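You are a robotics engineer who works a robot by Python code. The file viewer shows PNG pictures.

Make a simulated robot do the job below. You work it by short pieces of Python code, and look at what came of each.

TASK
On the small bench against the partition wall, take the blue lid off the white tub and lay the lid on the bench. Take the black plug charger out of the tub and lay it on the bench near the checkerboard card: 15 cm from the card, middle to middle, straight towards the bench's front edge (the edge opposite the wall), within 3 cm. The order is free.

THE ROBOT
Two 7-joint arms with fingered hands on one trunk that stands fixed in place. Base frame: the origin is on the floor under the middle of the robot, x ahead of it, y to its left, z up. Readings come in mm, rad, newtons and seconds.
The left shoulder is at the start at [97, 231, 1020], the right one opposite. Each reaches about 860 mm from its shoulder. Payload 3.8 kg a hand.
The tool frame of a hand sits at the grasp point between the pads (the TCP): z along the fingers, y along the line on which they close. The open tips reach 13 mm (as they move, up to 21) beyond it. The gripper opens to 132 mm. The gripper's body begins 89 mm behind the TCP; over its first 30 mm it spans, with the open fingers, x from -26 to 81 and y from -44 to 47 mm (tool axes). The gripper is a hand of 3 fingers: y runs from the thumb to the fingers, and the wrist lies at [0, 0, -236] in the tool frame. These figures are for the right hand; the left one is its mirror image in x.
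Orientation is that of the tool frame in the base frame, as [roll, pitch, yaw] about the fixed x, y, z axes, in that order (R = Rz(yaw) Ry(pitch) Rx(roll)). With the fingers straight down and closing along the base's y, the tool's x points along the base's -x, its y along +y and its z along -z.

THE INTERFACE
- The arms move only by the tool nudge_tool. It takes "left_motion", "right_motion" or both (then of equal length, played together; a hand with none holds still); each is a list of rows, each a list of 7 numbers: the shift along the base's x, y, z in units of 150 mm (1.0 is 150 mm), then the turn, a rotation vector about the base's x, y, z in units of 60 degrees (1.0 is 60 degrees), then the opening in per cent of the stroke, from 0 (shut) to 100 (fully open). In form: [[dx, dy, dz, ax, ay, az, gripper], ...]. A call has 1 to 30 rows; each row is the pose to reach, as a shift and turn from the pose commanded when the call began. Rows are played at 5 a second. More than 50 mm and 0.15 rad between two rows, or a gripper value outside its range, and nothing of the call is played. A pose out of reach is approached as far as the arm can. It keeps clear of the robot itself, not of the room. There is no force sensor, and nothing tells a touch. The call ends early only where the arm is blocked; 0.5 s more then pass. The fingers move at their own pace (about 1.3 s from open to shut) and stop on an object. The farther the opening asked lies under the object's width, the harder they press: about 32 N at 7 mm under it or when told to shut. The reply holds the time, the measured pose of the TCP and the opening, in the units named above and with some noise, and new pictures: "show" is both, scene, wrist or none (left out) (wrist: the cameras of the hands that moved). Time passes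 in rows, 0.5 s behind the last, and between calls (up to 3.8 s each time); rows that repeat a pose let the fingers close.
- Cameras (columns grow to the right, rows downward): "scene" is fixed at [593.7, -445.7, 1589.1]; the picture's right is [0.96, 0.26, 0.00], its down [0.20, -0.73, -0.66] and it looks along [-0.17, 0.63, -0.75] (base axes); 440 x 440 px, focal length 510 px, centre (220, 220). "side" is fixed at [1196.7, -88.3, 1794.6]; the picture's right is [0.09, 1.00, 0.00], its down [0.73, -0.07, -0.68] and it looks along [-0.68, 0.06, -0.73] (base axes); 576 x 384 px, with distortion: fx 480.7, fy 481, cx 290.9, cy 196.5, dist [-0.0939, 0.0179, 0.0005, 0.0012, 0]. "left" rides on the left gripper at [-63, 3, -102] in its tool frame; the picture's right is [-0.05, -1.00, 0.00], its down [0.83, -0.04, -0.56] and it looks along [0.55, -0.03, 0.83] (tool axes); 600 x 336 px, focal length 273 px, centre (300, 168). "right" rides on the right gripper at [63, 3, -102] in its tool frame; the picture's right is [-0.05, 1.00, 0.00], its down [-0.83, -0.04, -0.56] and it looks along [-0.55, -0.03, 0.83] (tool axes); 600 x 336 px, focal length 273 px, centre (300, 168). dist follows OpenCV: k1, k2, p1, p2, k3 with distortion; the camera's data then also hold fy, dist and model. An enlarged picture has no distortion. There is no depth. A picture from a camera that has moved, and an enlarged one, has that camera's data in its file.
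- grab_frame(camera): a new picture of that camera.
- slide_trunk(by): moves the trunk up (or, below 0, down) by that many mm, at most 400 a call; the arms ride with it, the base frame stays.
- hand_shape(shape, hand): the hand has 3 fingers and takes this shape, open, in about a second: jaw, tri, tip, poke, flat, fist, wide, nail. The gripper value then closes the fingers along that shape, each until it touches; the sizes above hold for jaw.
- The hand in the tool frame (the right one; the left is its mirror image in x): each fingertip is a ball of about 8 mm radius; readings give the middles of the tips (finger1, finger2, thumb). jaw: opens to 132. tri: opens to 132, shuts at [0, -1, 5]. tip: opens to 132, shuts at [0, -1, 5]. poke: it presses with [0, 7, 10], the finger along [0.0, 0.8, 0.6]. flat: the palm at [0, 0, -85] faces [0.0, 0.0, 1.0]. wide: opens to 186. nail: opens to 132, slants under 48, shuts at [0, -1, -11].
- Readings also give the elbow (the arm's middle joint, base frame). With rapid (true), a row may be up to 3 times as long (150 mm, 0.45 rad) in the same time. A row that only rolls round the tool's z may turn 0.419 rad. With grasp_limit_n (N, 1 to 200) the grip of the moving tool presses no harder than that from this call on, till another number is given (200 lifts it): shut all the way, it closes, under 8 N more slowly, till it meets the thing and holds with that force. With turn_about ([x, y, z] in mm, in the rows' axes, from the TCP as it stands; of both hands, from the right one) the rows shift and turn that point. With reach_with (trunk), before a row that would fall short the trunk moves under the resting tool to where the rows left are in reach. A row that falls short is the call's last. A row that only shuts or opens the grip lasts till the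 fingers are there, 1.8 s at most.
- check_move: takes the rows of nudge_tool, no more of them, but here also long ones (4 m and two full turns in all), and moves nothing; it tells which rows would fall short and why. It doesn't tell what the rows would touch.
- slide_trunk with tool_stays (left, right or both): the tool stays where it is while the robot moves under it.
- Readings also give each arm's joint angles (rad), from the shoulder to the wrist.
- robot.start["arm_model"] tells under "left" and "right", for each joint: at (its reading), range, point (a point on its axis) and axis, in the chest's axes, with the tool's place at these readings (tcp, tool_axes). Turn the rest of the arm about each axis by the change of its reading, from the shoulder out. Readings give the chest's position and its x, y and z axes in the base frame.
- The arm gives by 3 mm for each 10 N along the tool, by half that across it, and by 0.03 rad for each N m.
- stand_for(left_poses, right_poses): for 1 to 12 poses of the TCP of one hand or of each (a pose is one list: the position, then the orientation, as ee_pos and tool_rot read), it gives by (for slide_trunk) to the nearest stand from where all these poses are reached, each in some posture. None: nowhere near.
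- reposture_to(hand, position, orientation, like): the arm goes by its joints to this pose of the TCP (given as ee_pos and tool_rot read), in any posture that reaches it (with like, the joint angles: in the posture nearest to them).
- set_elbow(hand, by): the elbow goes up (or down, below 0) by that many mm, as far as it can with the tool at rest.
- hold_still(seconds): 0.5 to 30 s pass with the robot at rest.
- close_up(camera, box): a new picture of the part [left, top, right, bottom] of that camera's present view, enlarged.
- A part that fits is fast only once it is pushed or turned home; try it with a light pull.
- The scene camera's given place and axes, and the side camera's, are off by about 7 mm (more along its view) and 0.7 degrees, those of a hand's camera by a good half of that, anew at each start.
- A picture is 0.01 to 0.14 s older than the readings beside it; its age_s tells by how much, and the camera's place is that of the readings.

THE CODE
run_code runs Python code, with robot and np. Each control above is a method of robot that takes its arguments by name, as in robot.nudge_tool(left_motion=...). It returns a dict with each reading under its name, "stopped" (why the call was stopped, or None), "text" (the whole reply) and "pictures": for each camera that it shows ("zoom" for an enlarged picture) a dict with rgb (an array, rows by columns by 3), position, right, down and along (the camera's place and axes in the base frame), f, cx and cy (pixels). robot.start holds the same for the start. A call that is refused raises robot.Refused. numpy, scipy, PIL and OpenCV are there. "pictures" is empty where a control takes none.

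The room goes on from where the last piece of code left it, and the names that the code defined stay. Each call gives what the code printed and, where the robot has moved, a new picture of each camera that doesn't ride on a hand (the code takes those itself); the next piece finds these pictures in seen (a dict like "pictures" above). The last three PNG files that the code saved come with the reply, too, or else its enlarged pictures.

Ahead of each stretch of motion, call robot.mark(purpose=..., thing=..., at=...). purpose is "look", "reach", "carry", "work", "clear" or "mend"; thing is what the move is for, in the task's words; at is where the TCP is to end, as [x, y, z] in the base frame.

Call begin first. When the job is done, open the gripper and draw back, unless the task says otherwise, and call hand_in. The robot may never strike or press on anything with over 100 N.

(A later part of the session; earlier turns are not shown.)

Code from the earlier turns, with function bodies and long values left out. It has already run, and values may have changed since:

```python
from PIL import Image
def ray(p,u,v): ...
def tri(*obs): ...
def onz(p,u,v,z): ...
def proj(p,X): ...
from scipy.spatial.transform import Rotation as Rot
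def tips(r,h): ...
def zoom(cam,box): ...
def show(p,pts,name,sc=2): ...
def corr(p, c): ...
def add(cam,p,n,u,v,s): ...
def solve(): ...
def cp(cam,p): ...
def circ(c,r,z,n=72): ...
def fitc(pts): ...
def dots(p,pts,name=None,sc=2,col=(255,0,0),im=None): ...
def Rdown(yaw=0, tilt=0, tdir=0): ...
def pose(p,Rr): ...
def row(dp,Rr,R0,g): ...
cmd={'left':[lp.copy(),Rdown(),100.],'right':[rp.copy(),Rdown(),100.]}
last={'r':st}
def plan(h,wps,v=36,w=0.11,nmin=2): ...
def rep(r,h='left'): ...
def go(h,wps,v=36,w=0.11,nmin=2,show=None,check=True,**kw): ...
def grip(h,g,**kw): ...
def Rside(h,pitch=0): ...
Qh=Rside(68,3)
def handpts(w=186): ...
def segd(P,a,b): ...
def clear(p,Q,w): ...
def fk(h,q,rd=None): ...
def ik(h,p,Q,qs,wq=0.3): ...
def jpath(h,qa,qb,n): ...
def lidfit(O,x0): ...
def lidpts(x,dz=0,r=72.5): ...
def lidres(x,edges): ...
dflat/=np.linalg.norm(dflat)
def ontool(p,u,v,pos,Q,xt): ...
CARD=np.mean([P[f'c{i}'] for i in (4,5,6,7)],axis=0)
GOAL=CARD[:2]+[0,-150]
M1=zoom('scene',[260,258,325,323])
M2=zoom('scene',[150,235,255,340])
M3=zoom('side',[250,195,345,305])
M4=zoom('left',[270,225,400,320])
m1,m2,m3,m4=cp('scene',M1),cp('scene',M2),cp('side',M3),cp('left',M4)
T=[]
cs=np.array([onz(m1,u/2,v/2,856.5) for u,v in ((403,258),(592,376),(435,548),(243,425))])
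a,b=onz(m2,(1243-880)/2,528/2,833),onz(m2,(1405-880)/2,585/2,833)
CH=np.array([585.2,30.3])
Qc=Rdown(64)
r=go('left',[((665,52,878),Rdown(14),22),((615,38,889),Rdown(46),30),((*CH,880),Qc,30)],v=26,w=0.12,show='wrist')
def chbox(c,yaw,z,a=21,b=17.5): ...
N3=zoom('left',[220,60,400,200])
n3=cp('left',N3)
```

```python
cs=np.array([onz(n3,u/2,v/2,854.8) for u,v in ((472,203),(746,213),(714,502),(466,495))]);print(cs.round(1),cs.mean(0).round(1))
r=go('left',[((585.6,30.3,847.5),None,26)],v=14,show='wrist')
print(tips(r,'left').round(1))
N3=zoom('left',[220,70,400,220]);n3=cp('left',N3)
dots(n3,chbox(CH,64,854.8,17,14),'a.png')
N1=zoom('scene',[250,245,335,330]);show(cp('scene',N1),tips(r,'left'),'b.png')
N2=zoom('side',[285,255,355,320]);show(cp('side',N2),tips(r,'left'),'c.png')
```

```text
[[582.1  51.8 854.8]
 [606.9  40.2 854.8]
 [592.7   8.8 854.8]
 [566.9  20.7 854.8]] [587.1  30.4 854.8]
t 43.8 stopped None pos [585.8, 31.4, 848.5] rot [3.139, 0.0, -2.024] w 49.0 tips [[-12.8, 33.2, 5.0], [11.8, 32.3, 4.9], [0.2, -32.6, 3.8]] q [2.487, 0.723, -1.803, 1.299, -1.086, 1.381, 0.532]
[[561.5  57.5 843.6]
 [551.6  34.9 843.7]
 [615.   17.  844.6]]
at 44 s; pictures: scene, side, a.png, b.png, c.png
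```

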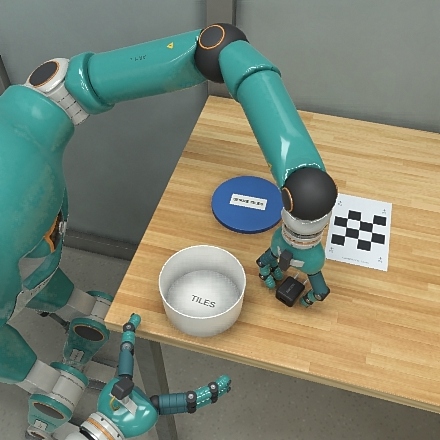

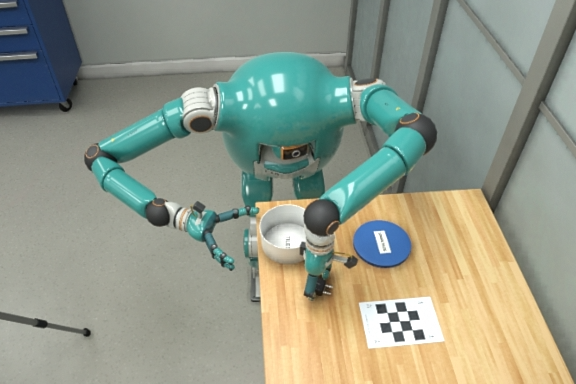

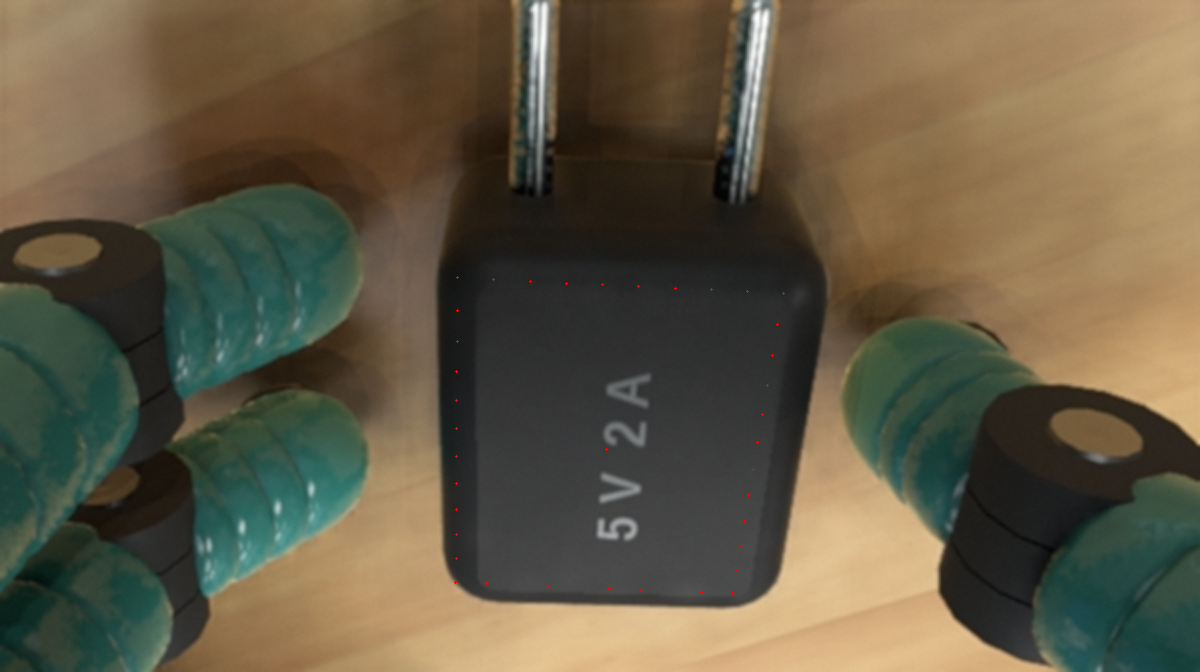

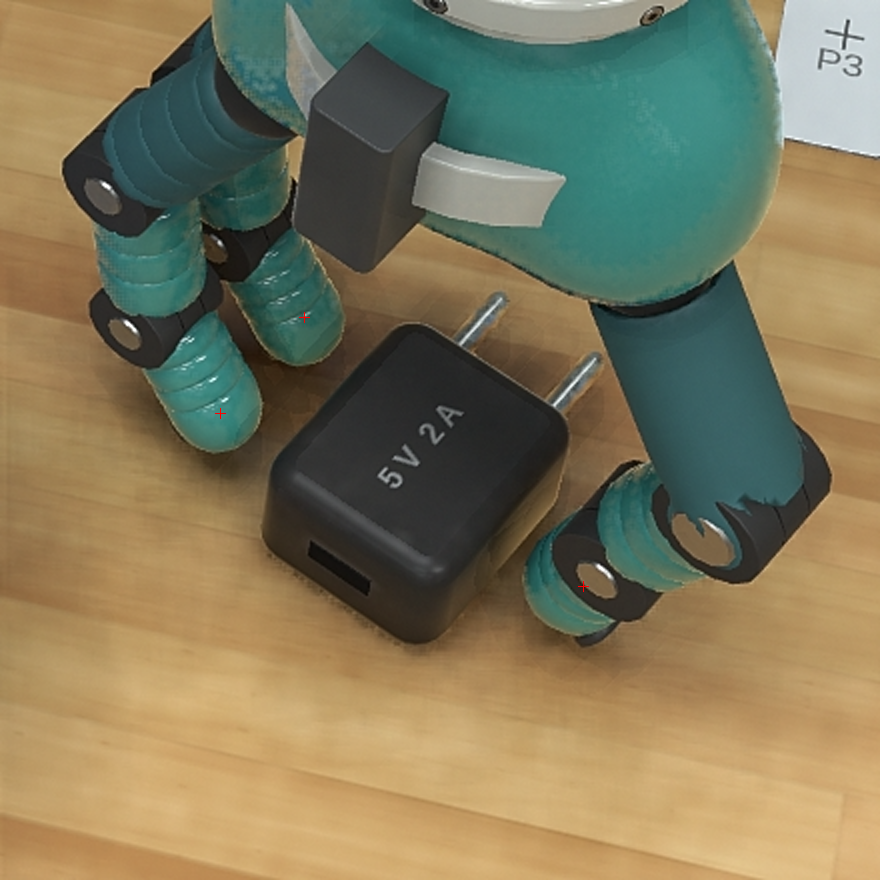

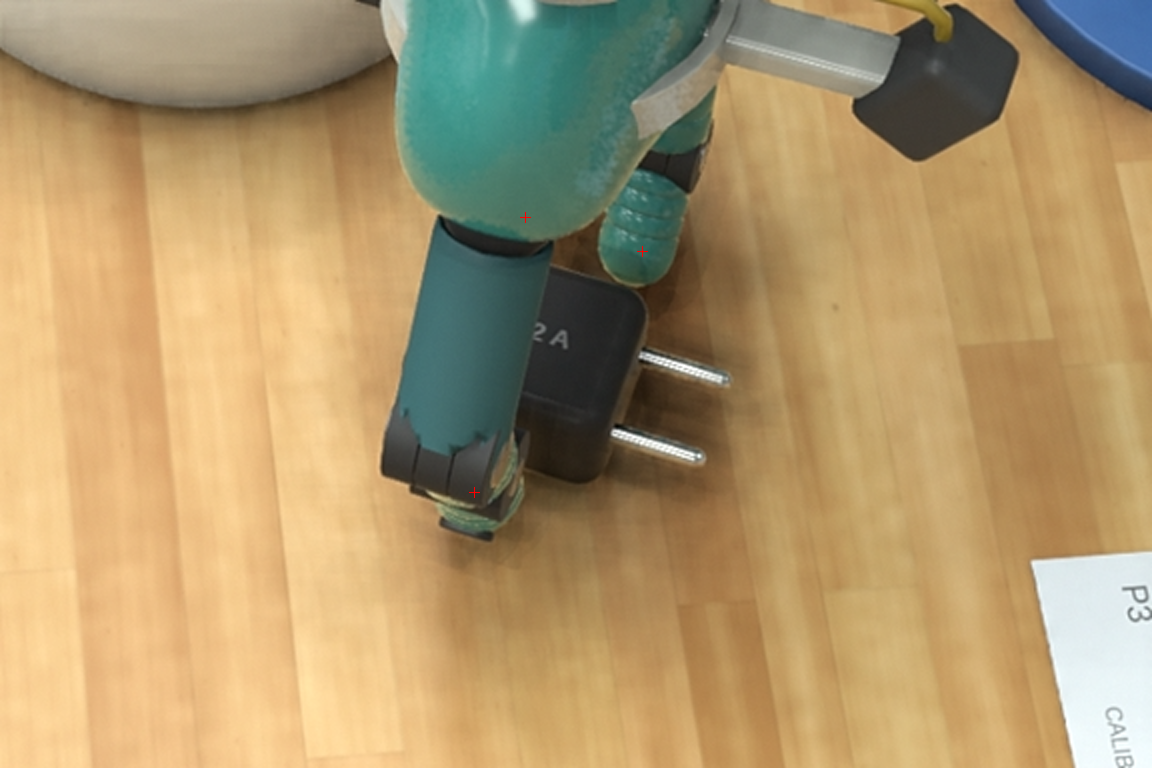

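```python
d=np.array([1.1,-1.5,0])
r=robot.nudge_tool(left_motion=[[*map(float,d/150),0,0,0,22],[*map(float,d/150),0,0,0,12]],grasp_limit_n=8,show='wrist');last['r']=r
cmd['left']=[cmd['left'][0]+d,cmd['left'][1],12.];rep(r);zg=r['left_ee_pos'][2]
Na=zoom('left',[220,70,400,220])
robot.mark(purpose='carry',thing='black plug charger',at=[688,58,848])
if 31<r['left_grip_width']<38:
    r=go('left',[(cmd['left'][0]+[2,1,13],None,None)],v=8)
Nb=zoom('left',[220,70,400,220])
show(Na,[],'a.png');show(Nb,[],'b.png')
N1=zoom('scene',[250,245,335,330]);show(cp('scene',N1),tips(r,'left'),'c.png')
```

```text
t 45.1 stopped None pos [587.1, 28.8, 848.2] rot [3.139, 0.0, -2.024] w 33.2 tips [[-12.0, 23.7, 4.9], [11.8, 24.4, 4.7], [-0.2, -24.7, 3.7]] q [2.484, 0.714, -1.803, 1.286, -1.086, 1.381, 0.529]
t 46.2 stopped None pos [591.1, 29.7, 861.4] rot [3.139, 0.0, -2.024] w 33.1 tips [[-12.0, 23.7, 4.9], [11.8, 24.4, 4.7], [-0.2, -24.7, 3.7]] q [2.499, 0.712, -1.791, 1.257, -1.075, 1.414, 0.513]
at 46 s; pictures: scene, side, a.png, b.png, c.png
```

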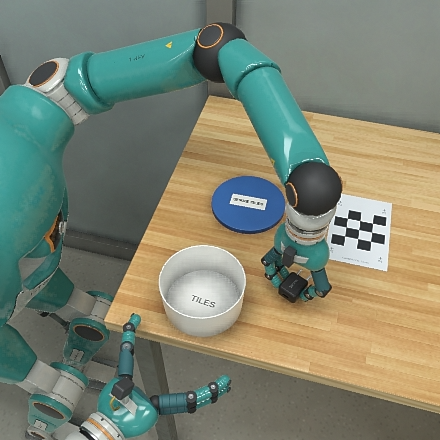

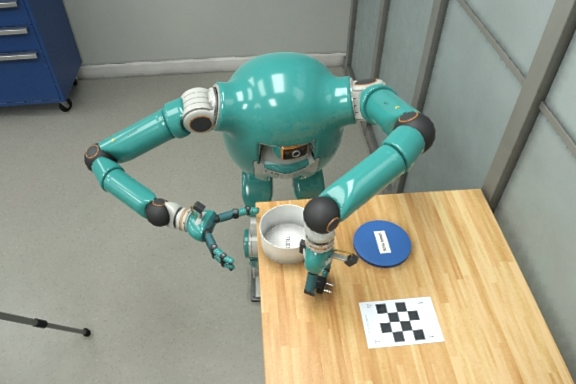

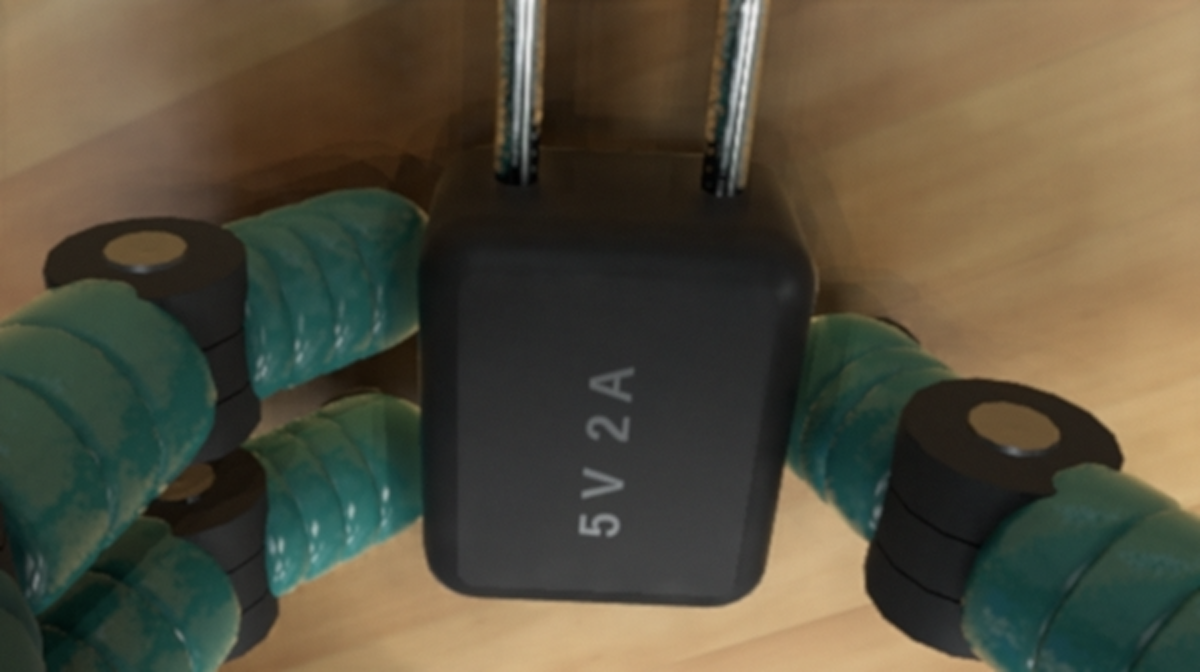

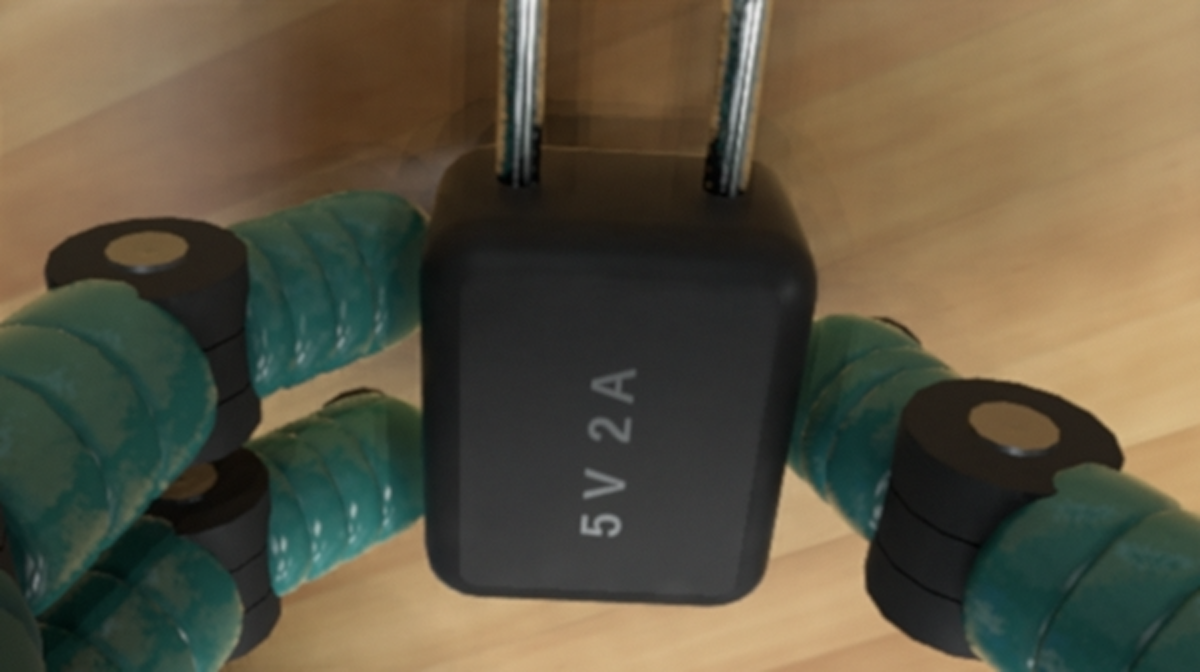

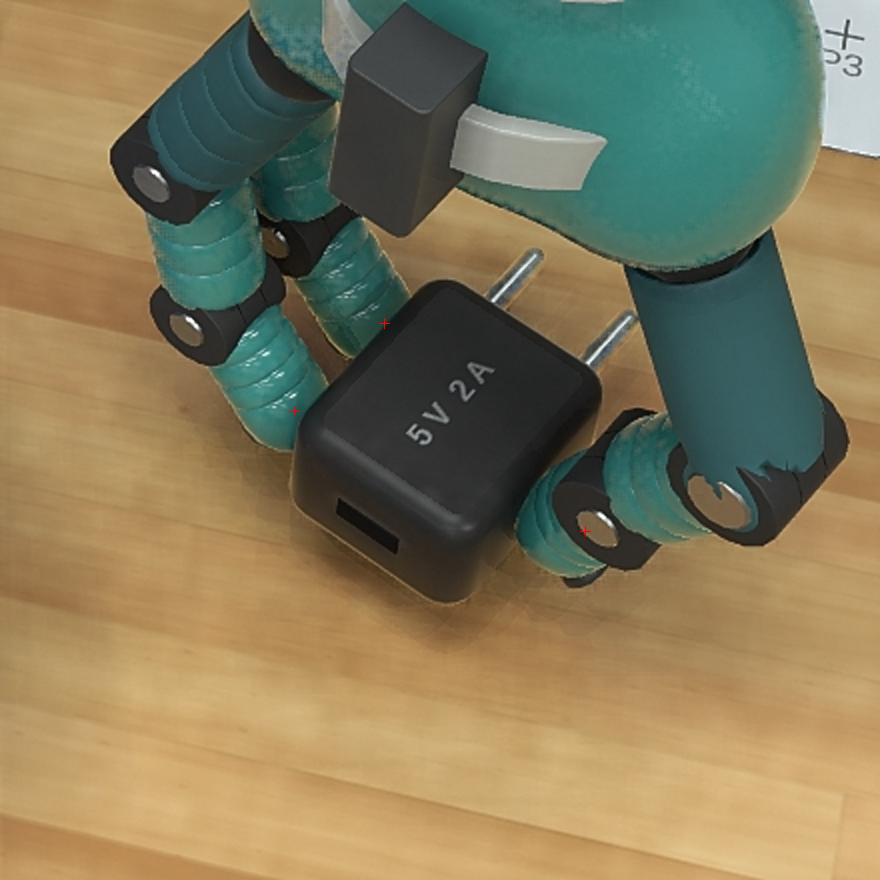

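```python
r=go('left',[((635,43,866),None,None),((678,55,860),None,None),((686.5,57.3,847.8),None,None)],v=20)
Nb=zoom('left',[220,70,400,220]);show(Nb,[],'a.png')
N1=zoom('scene',[300,210,410,320]);show(cp('scene',N1),[[*GOAL,854.8]],'b.png')
```

```text
t 48.1 stopped None pos [686.7, 57.8, 849.7] rot [3.141, 0.002, -2.025] w 33.1 tips [[-12.0, 23.7, 4.9], [11.8, 24.4, 4.7], [-0.2, -24.7, 3.7]] q [2.36, 0.456, -1.772, 0.524, -1.093, 1.569, 0.08]
at 48 s; pictures: scene, side, a.png, b.png
```

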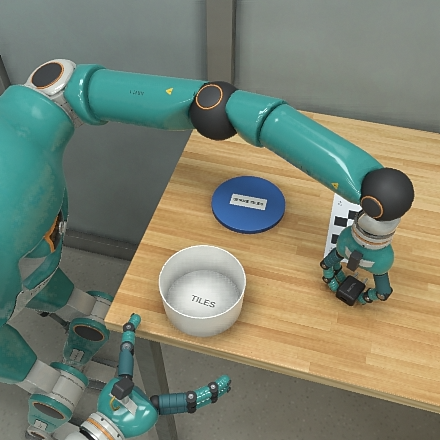

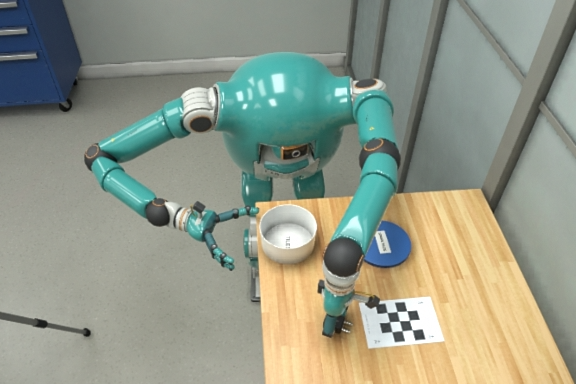

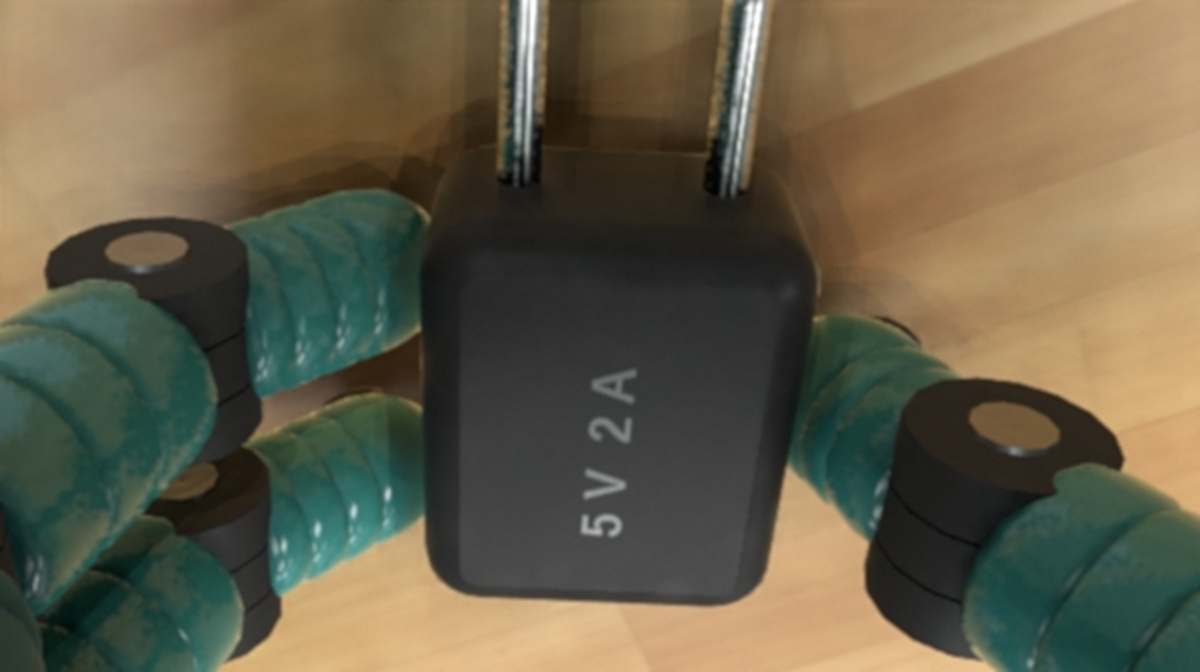

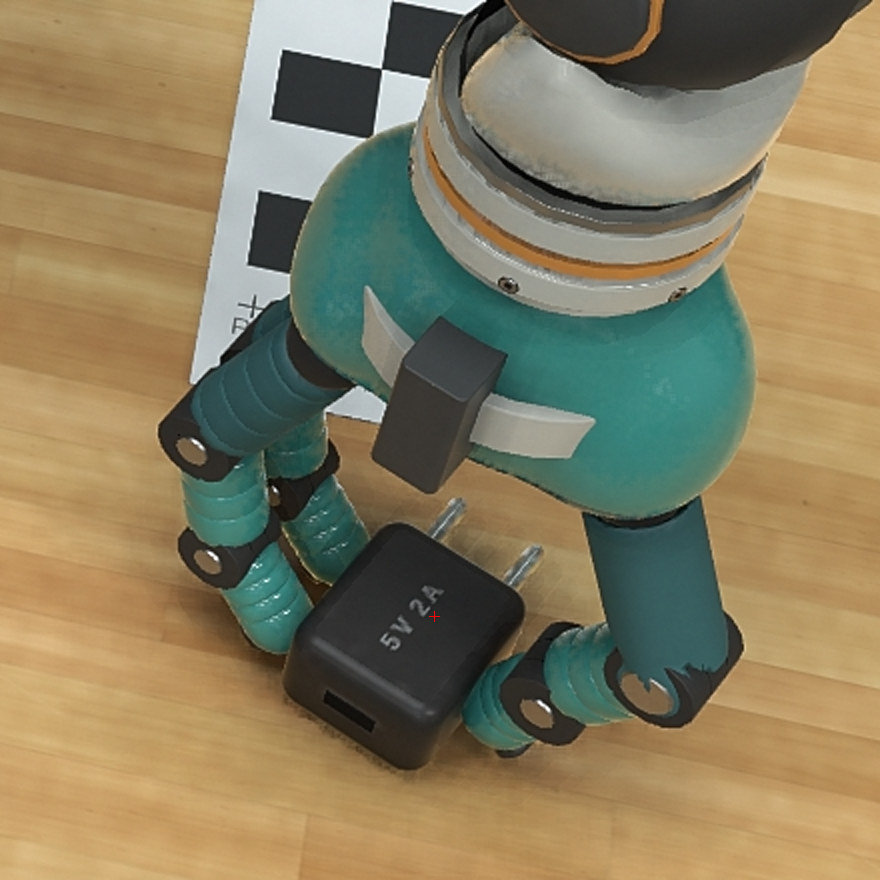

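```python
robot.mark(purpose='clear',thing='black plug charger',at=[590,110,980])
d=np.array([0,0,-1.0])
r=robot.nudge_tool(left_motion=[[*map(float,d/150),0,0,0,12],[*map(float,d/150),0,0,0,32]]);last['r']=r
cmd['left']=[cmd['left'][0]+d,cmd['left'][1],32.];rep(r)
r=go('left',[((684.5,58,880),None,36),((645,80,935),None,55),((590,110,980),None,71)],v=34)
print(r['left_elbow']);rep(r,'right')
N1=zoom('scene',[300,210,410,330]);show(cp('scene',N1),[[*GOAL,854.8]],'a.png')
N2=zoom('side',[300,280,450,370]);show(cp('side',N2),[[*GOAL,854.8]],'b.png')
K4=robot.grab_frame(camera='right')['pictures']['right'];TUB=np.array([446.2,-21.8])
dots(cp('right',K4),np.vstack([circ(TUB,64,831,120),circ(TUB,70,900.5,120)]),'c.png')
```

```text
t 49.5 stopped None pos [684.8, 58.0, 848.1] rot [3.141, 0.002, -2.025] w 58.2 tips [[-11.9, 37.3, 5.7], [11.5, 37.2, 5.4], [-0.3, -37.7, 4.2]] q [2.358, 0.457, -1.773, 0.527, -1.093, 1.566, 0.082]
t 51.4 stopped None pos [590.1, 111.8, 978.9] rot [-3.14, 0.003, -2.025] w 127.4 tips [[-11.8, 74.2, 5.0], [12.1, 72.6, 4.4], [-0.5, -74.6, 4.1]] q [2.635, 0.897, -1.747, 1.218, -1.031, 1.648, 0.367]
[369.8, 309.2, 1177.4]
t 51.4 stopped None pos [441.3, -128.8, 861.1] rot [-3.121, -1.519, 1.17] w 159.3 tips [[11.9, 87.8, -4.8], [-13.1, 87.9, -3.0], [-0.2, -89.2, -5.4]] q [0.412, 1.26, -0.065, 2.274, 2.478, -0.407, 0.243]
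at 51 s; pictures: scene, side, a.png, b.png, c.png
```

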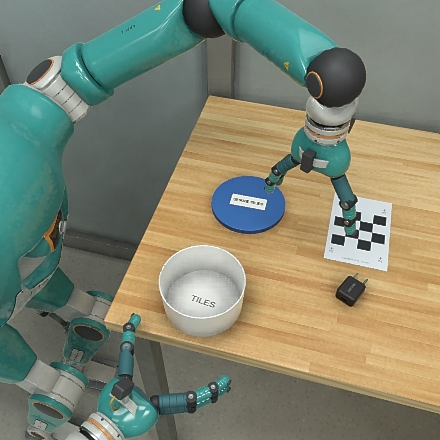

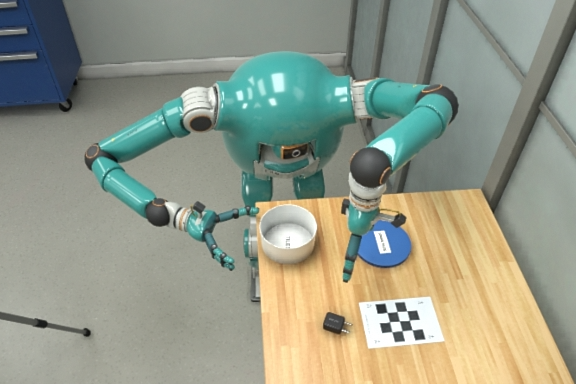

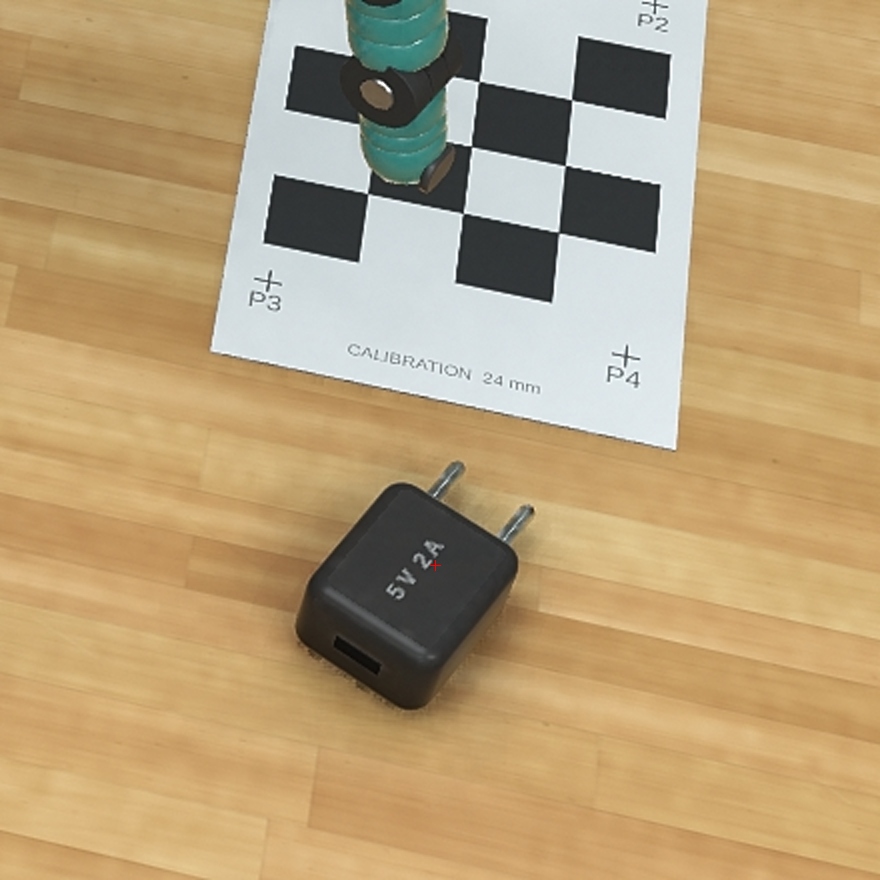

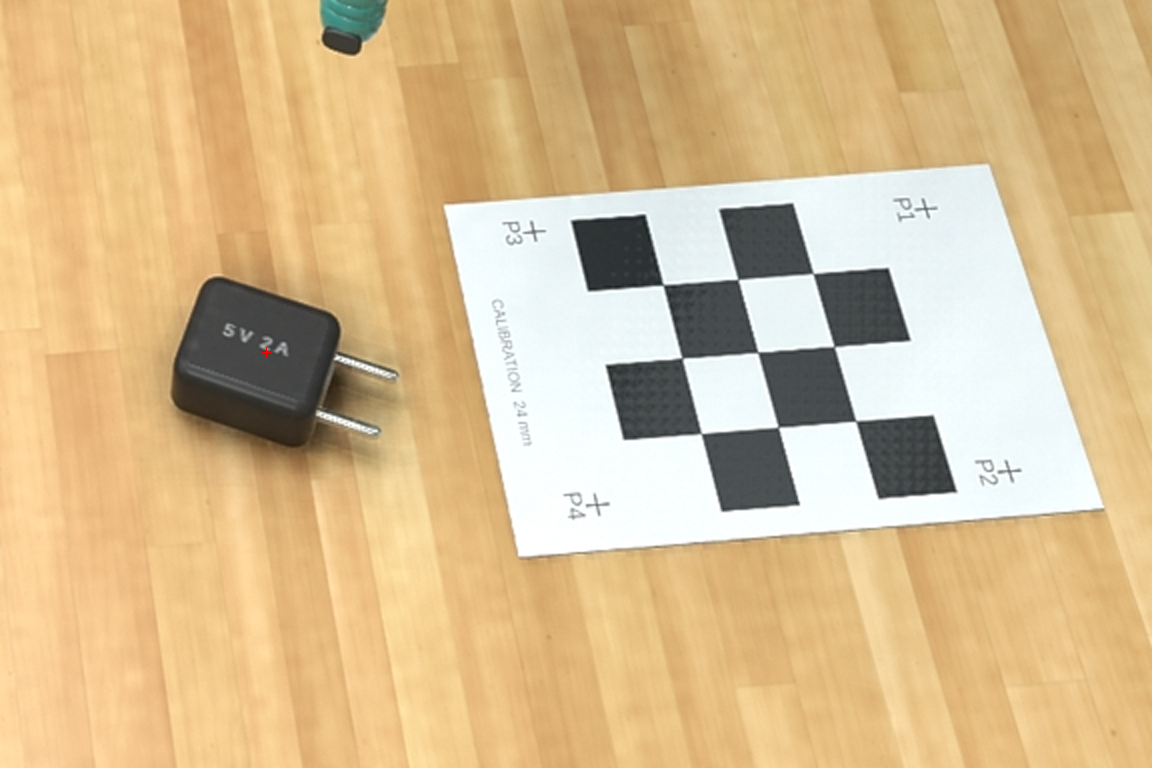

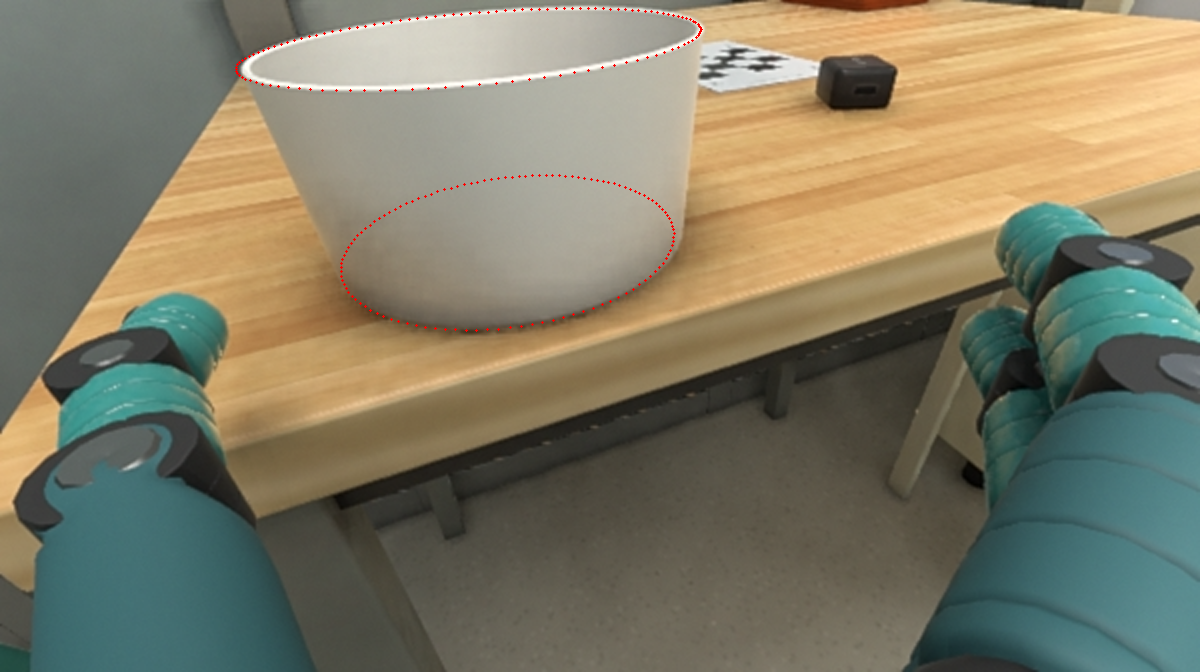

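```python
n1,n2=cp('scene',N1),cp('side',N2)
print('charger middle',tri((n1,414/2,570/2),(n2,256/2,340/2)),'card',CARD)
ct=np.array([*TUB,0.])-6*dflat;ct[2]=863
wps=[((437,-95,864),None,92),(ct-14*dflat+[2,0,1],None,90),(ct,None,86)]
rows,end=plan('right',wps,v=24)
p0=cmd['right'][0]
print(np.min([clear(p0+np.array(rw[:3])*150,Qh,rw[6]*1.86)[:2] for rw in rows],axis=0))
robot.mark(purpose='mend',thing='white tub, shifted when the charger slipped',at=[float(v) for v in ct.round()])
r=go('right',wps,v=24)
r=grip('right',64,grasp_limit_n=10,show='wrist')
print(tips(r,'right').round(1))
show(r['pictures']['right'],[],'a.png')
G2=zoom('scene',[110,225,280,395]);show(G2,[],'b.png')
```

```text
charger middle (array([684.2,  57.7, 854.3]), [0.0, 0.0]) card [688.64315676 209.96429152 831.28500864]
[ 9 10]
t 53.1 stopped None pos [444.3, -28.7, 863.2] rot [-3.12, -1.517, 1.164] w 161.4 tips [[11.9, 87.8, -4.8], [-13.1, 87.9, -3.0], [-0.3, -87.8, -3.3]] q [1.03, 1.349, -0.794, 2.374, 2.318, 0.061, 0.421]
t 54.2 stopped None pos [443.3, -30.1, 863.9] rot [-3.122, -1.518, 1.17] w 128.9 tips [[12.1, 72.0, 5.9], [-11.7, 69.8, 5.8], [-0.1, -76.7, 3.3]] q [1.033, 1.353, -0.794, 2.374, 2.32, 0.061, 0.422]
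[[512.6 -50.8 875.6]
 [510.  -51.3 851.8]
 [373.3   1.5 863.7]]
at 54 s; pictures: scene, side, a.png, b.png
```

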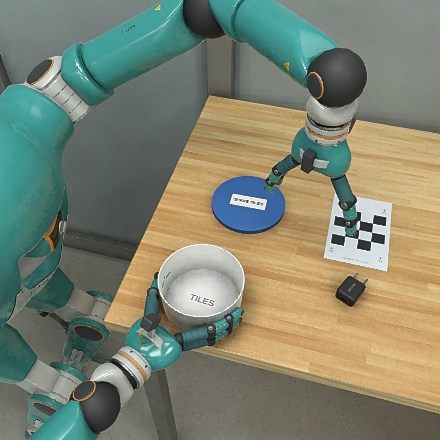

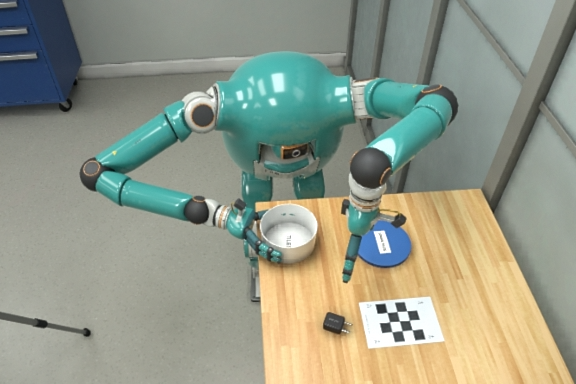

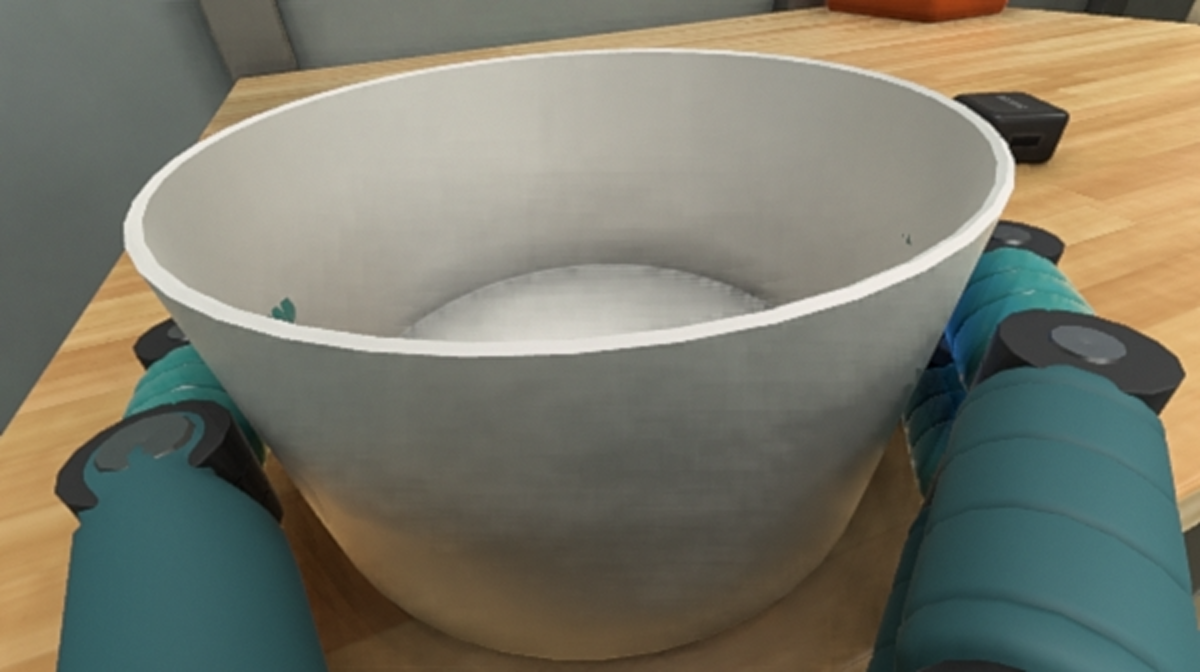

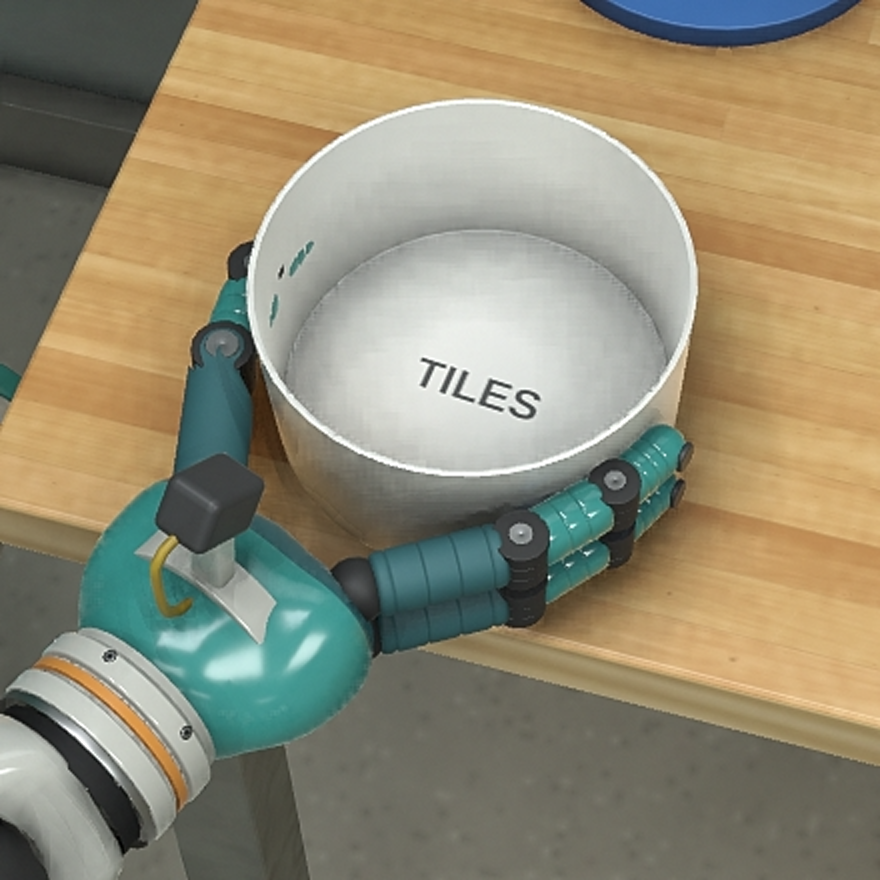

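```python
Q2=Rside(73,3);p0=cmd['right'][0].copy();pt=p0+[45,10,-0.3]
robot.mark(purpose='mend',thing='white tub, back to where it stood',at=[float(v) for v in pt.round()])
r=go('right',[(p0+[8,2,5],Rside(69,3),None),(p0+[37,8.5,5],Rside(72,3),None),(pt,Q2,None)],v=12)
d2=Q2.as_matrix()[:,2].copy();d2[2]=0;d2/=np.linalg.norm(d2)
dd=[0,0,0,6,20,45,75,105,128,135];gg=[76,84,88,88,88,88,88,88,88,88]
rows=[[*map(float,(-d2*s+[0,0,s*0.08])/150),0,0,0,g_] for s,g_ in zip(dd,gg)]
txt=robot.check_move(right_motion=rows)['text'];print(txt);assert 'every row' in txt
robot.mark(purpose='clear',thing='white tub',at=[float(v) for v in (pt-135*d2+[0,0,11]).round()])
r=robot.nudge_tool(right_motion=rows);last['r']=r;rep(r,'right');rep(r,'left')
F1=zoom('scene',[170,160,410,345]);F2=zoom('side',[245,195,455,355])
f1,f2=cp('scene',F1),cp('side',F2)
ref=np.vstack([circ((489,-9.3),70,900.5,90),circ(GOAL,30,854.5,60)])
dots(f1,ref,'a.png');dots(f2,ref,'b.png')
```

```text
t 55.9 stopped None pos [489.1, -16.0, 865.3] rot [-3.114, -1.518, 1.24] w 127.5 tips [[11.8, 72.3, 5.4], [-12.2, 71.1, 5.4], [-0.1, -76.6, 3.7]] q [1.082, 1.204, -0.707, 2.154, 2.328, -0.194, 0.426]
every row is in reach
right fingertips at the last pose, as now bent (base frame): [[520.0, -162.0, 886.0], [518.0, -163.0, 862.0], [378.0, -122.0, 874.0]]
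t 59.9 stopped None pos [448.3, -148.6, 873.9] rot [-3.109, -1.517, 1.241] w 164.0 tips [[12.1, 89.3, -5.2], [-12.5, 90.4, -5.4], [0.4, -91.0, -6.2]] q [0.443, 1.19, 0.045, 2.169, 2.438, -0.651, 0.326]
t 59.9 stopped None pos [590.6, 111.7, 979.0] rot [3.141, 0.002, -2.025] w 130.5 tips [[-11.8, 74.2, 5.0], [12.2, 74.5, 5.3], [-0.5, -74.6, 4.1]] q [2.649, 0.894, -1.77, 1.211, -1.016, 1.641, 0.356]
at 60 s; pictures: scene, side, a.png, b.png
```

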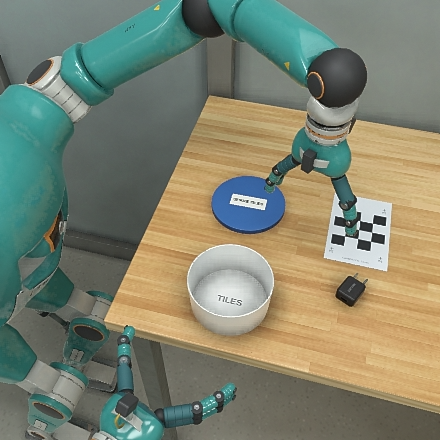

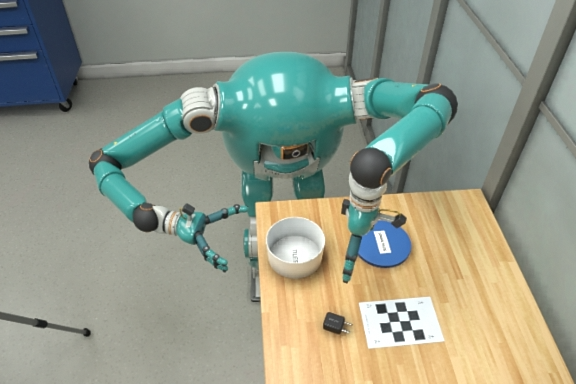

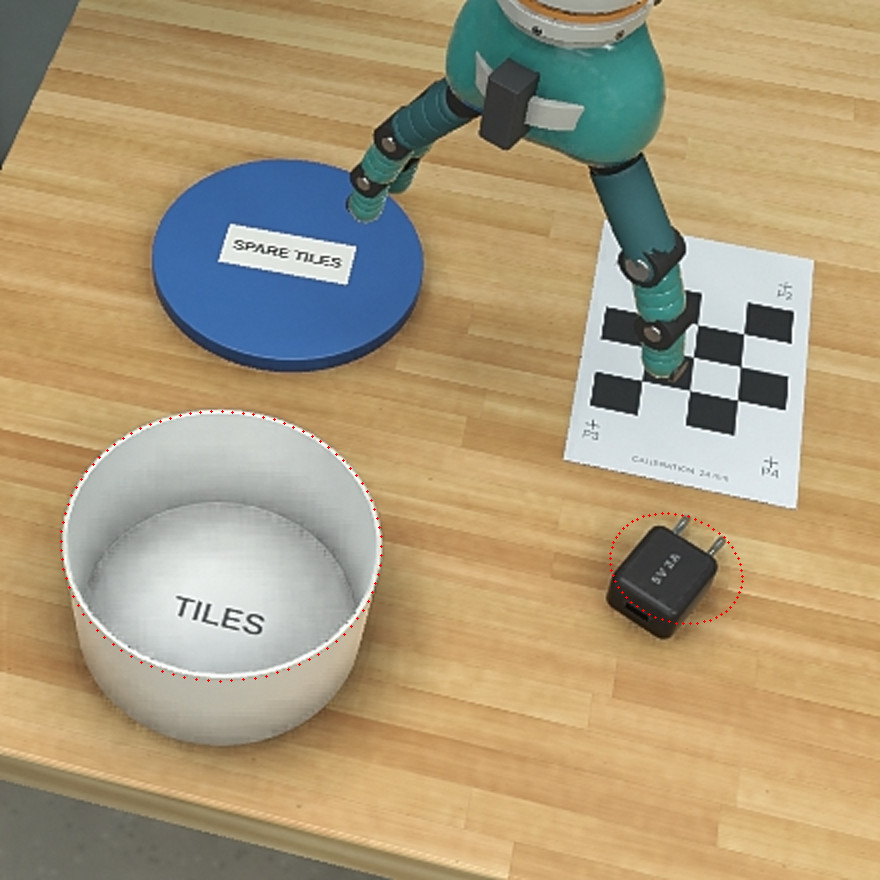

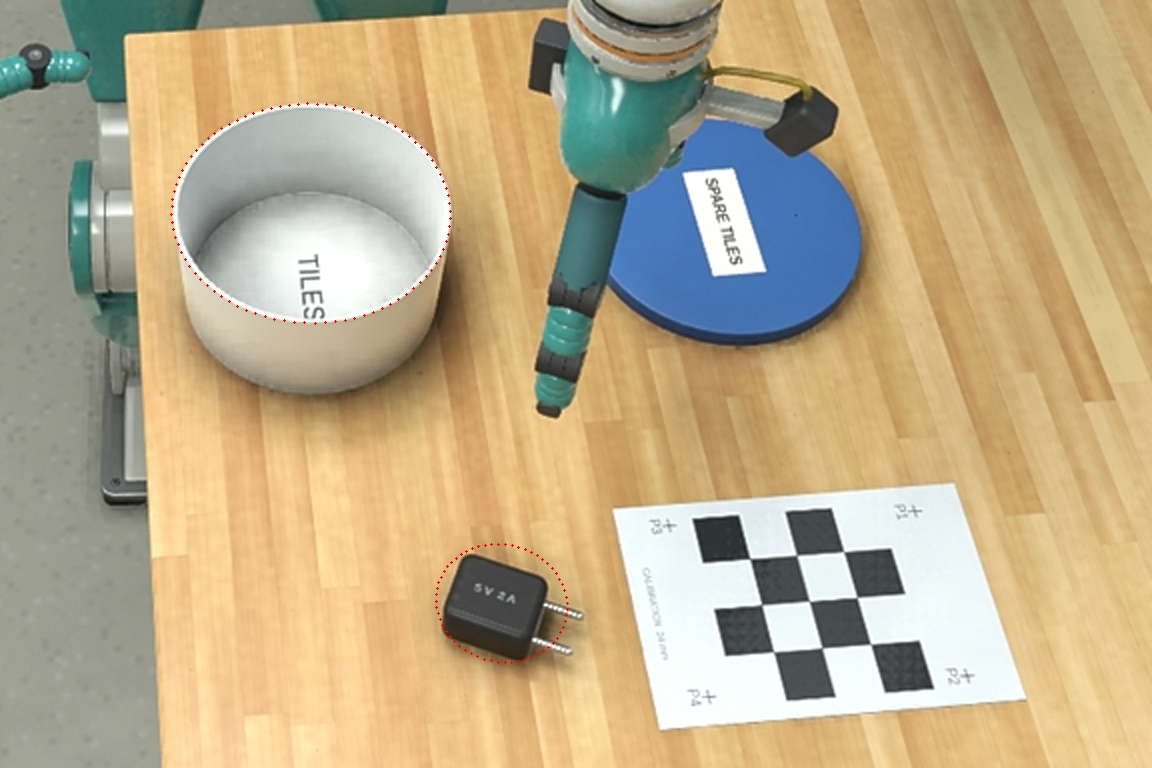

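Request:
hand_in()

```text
Handed in.
```

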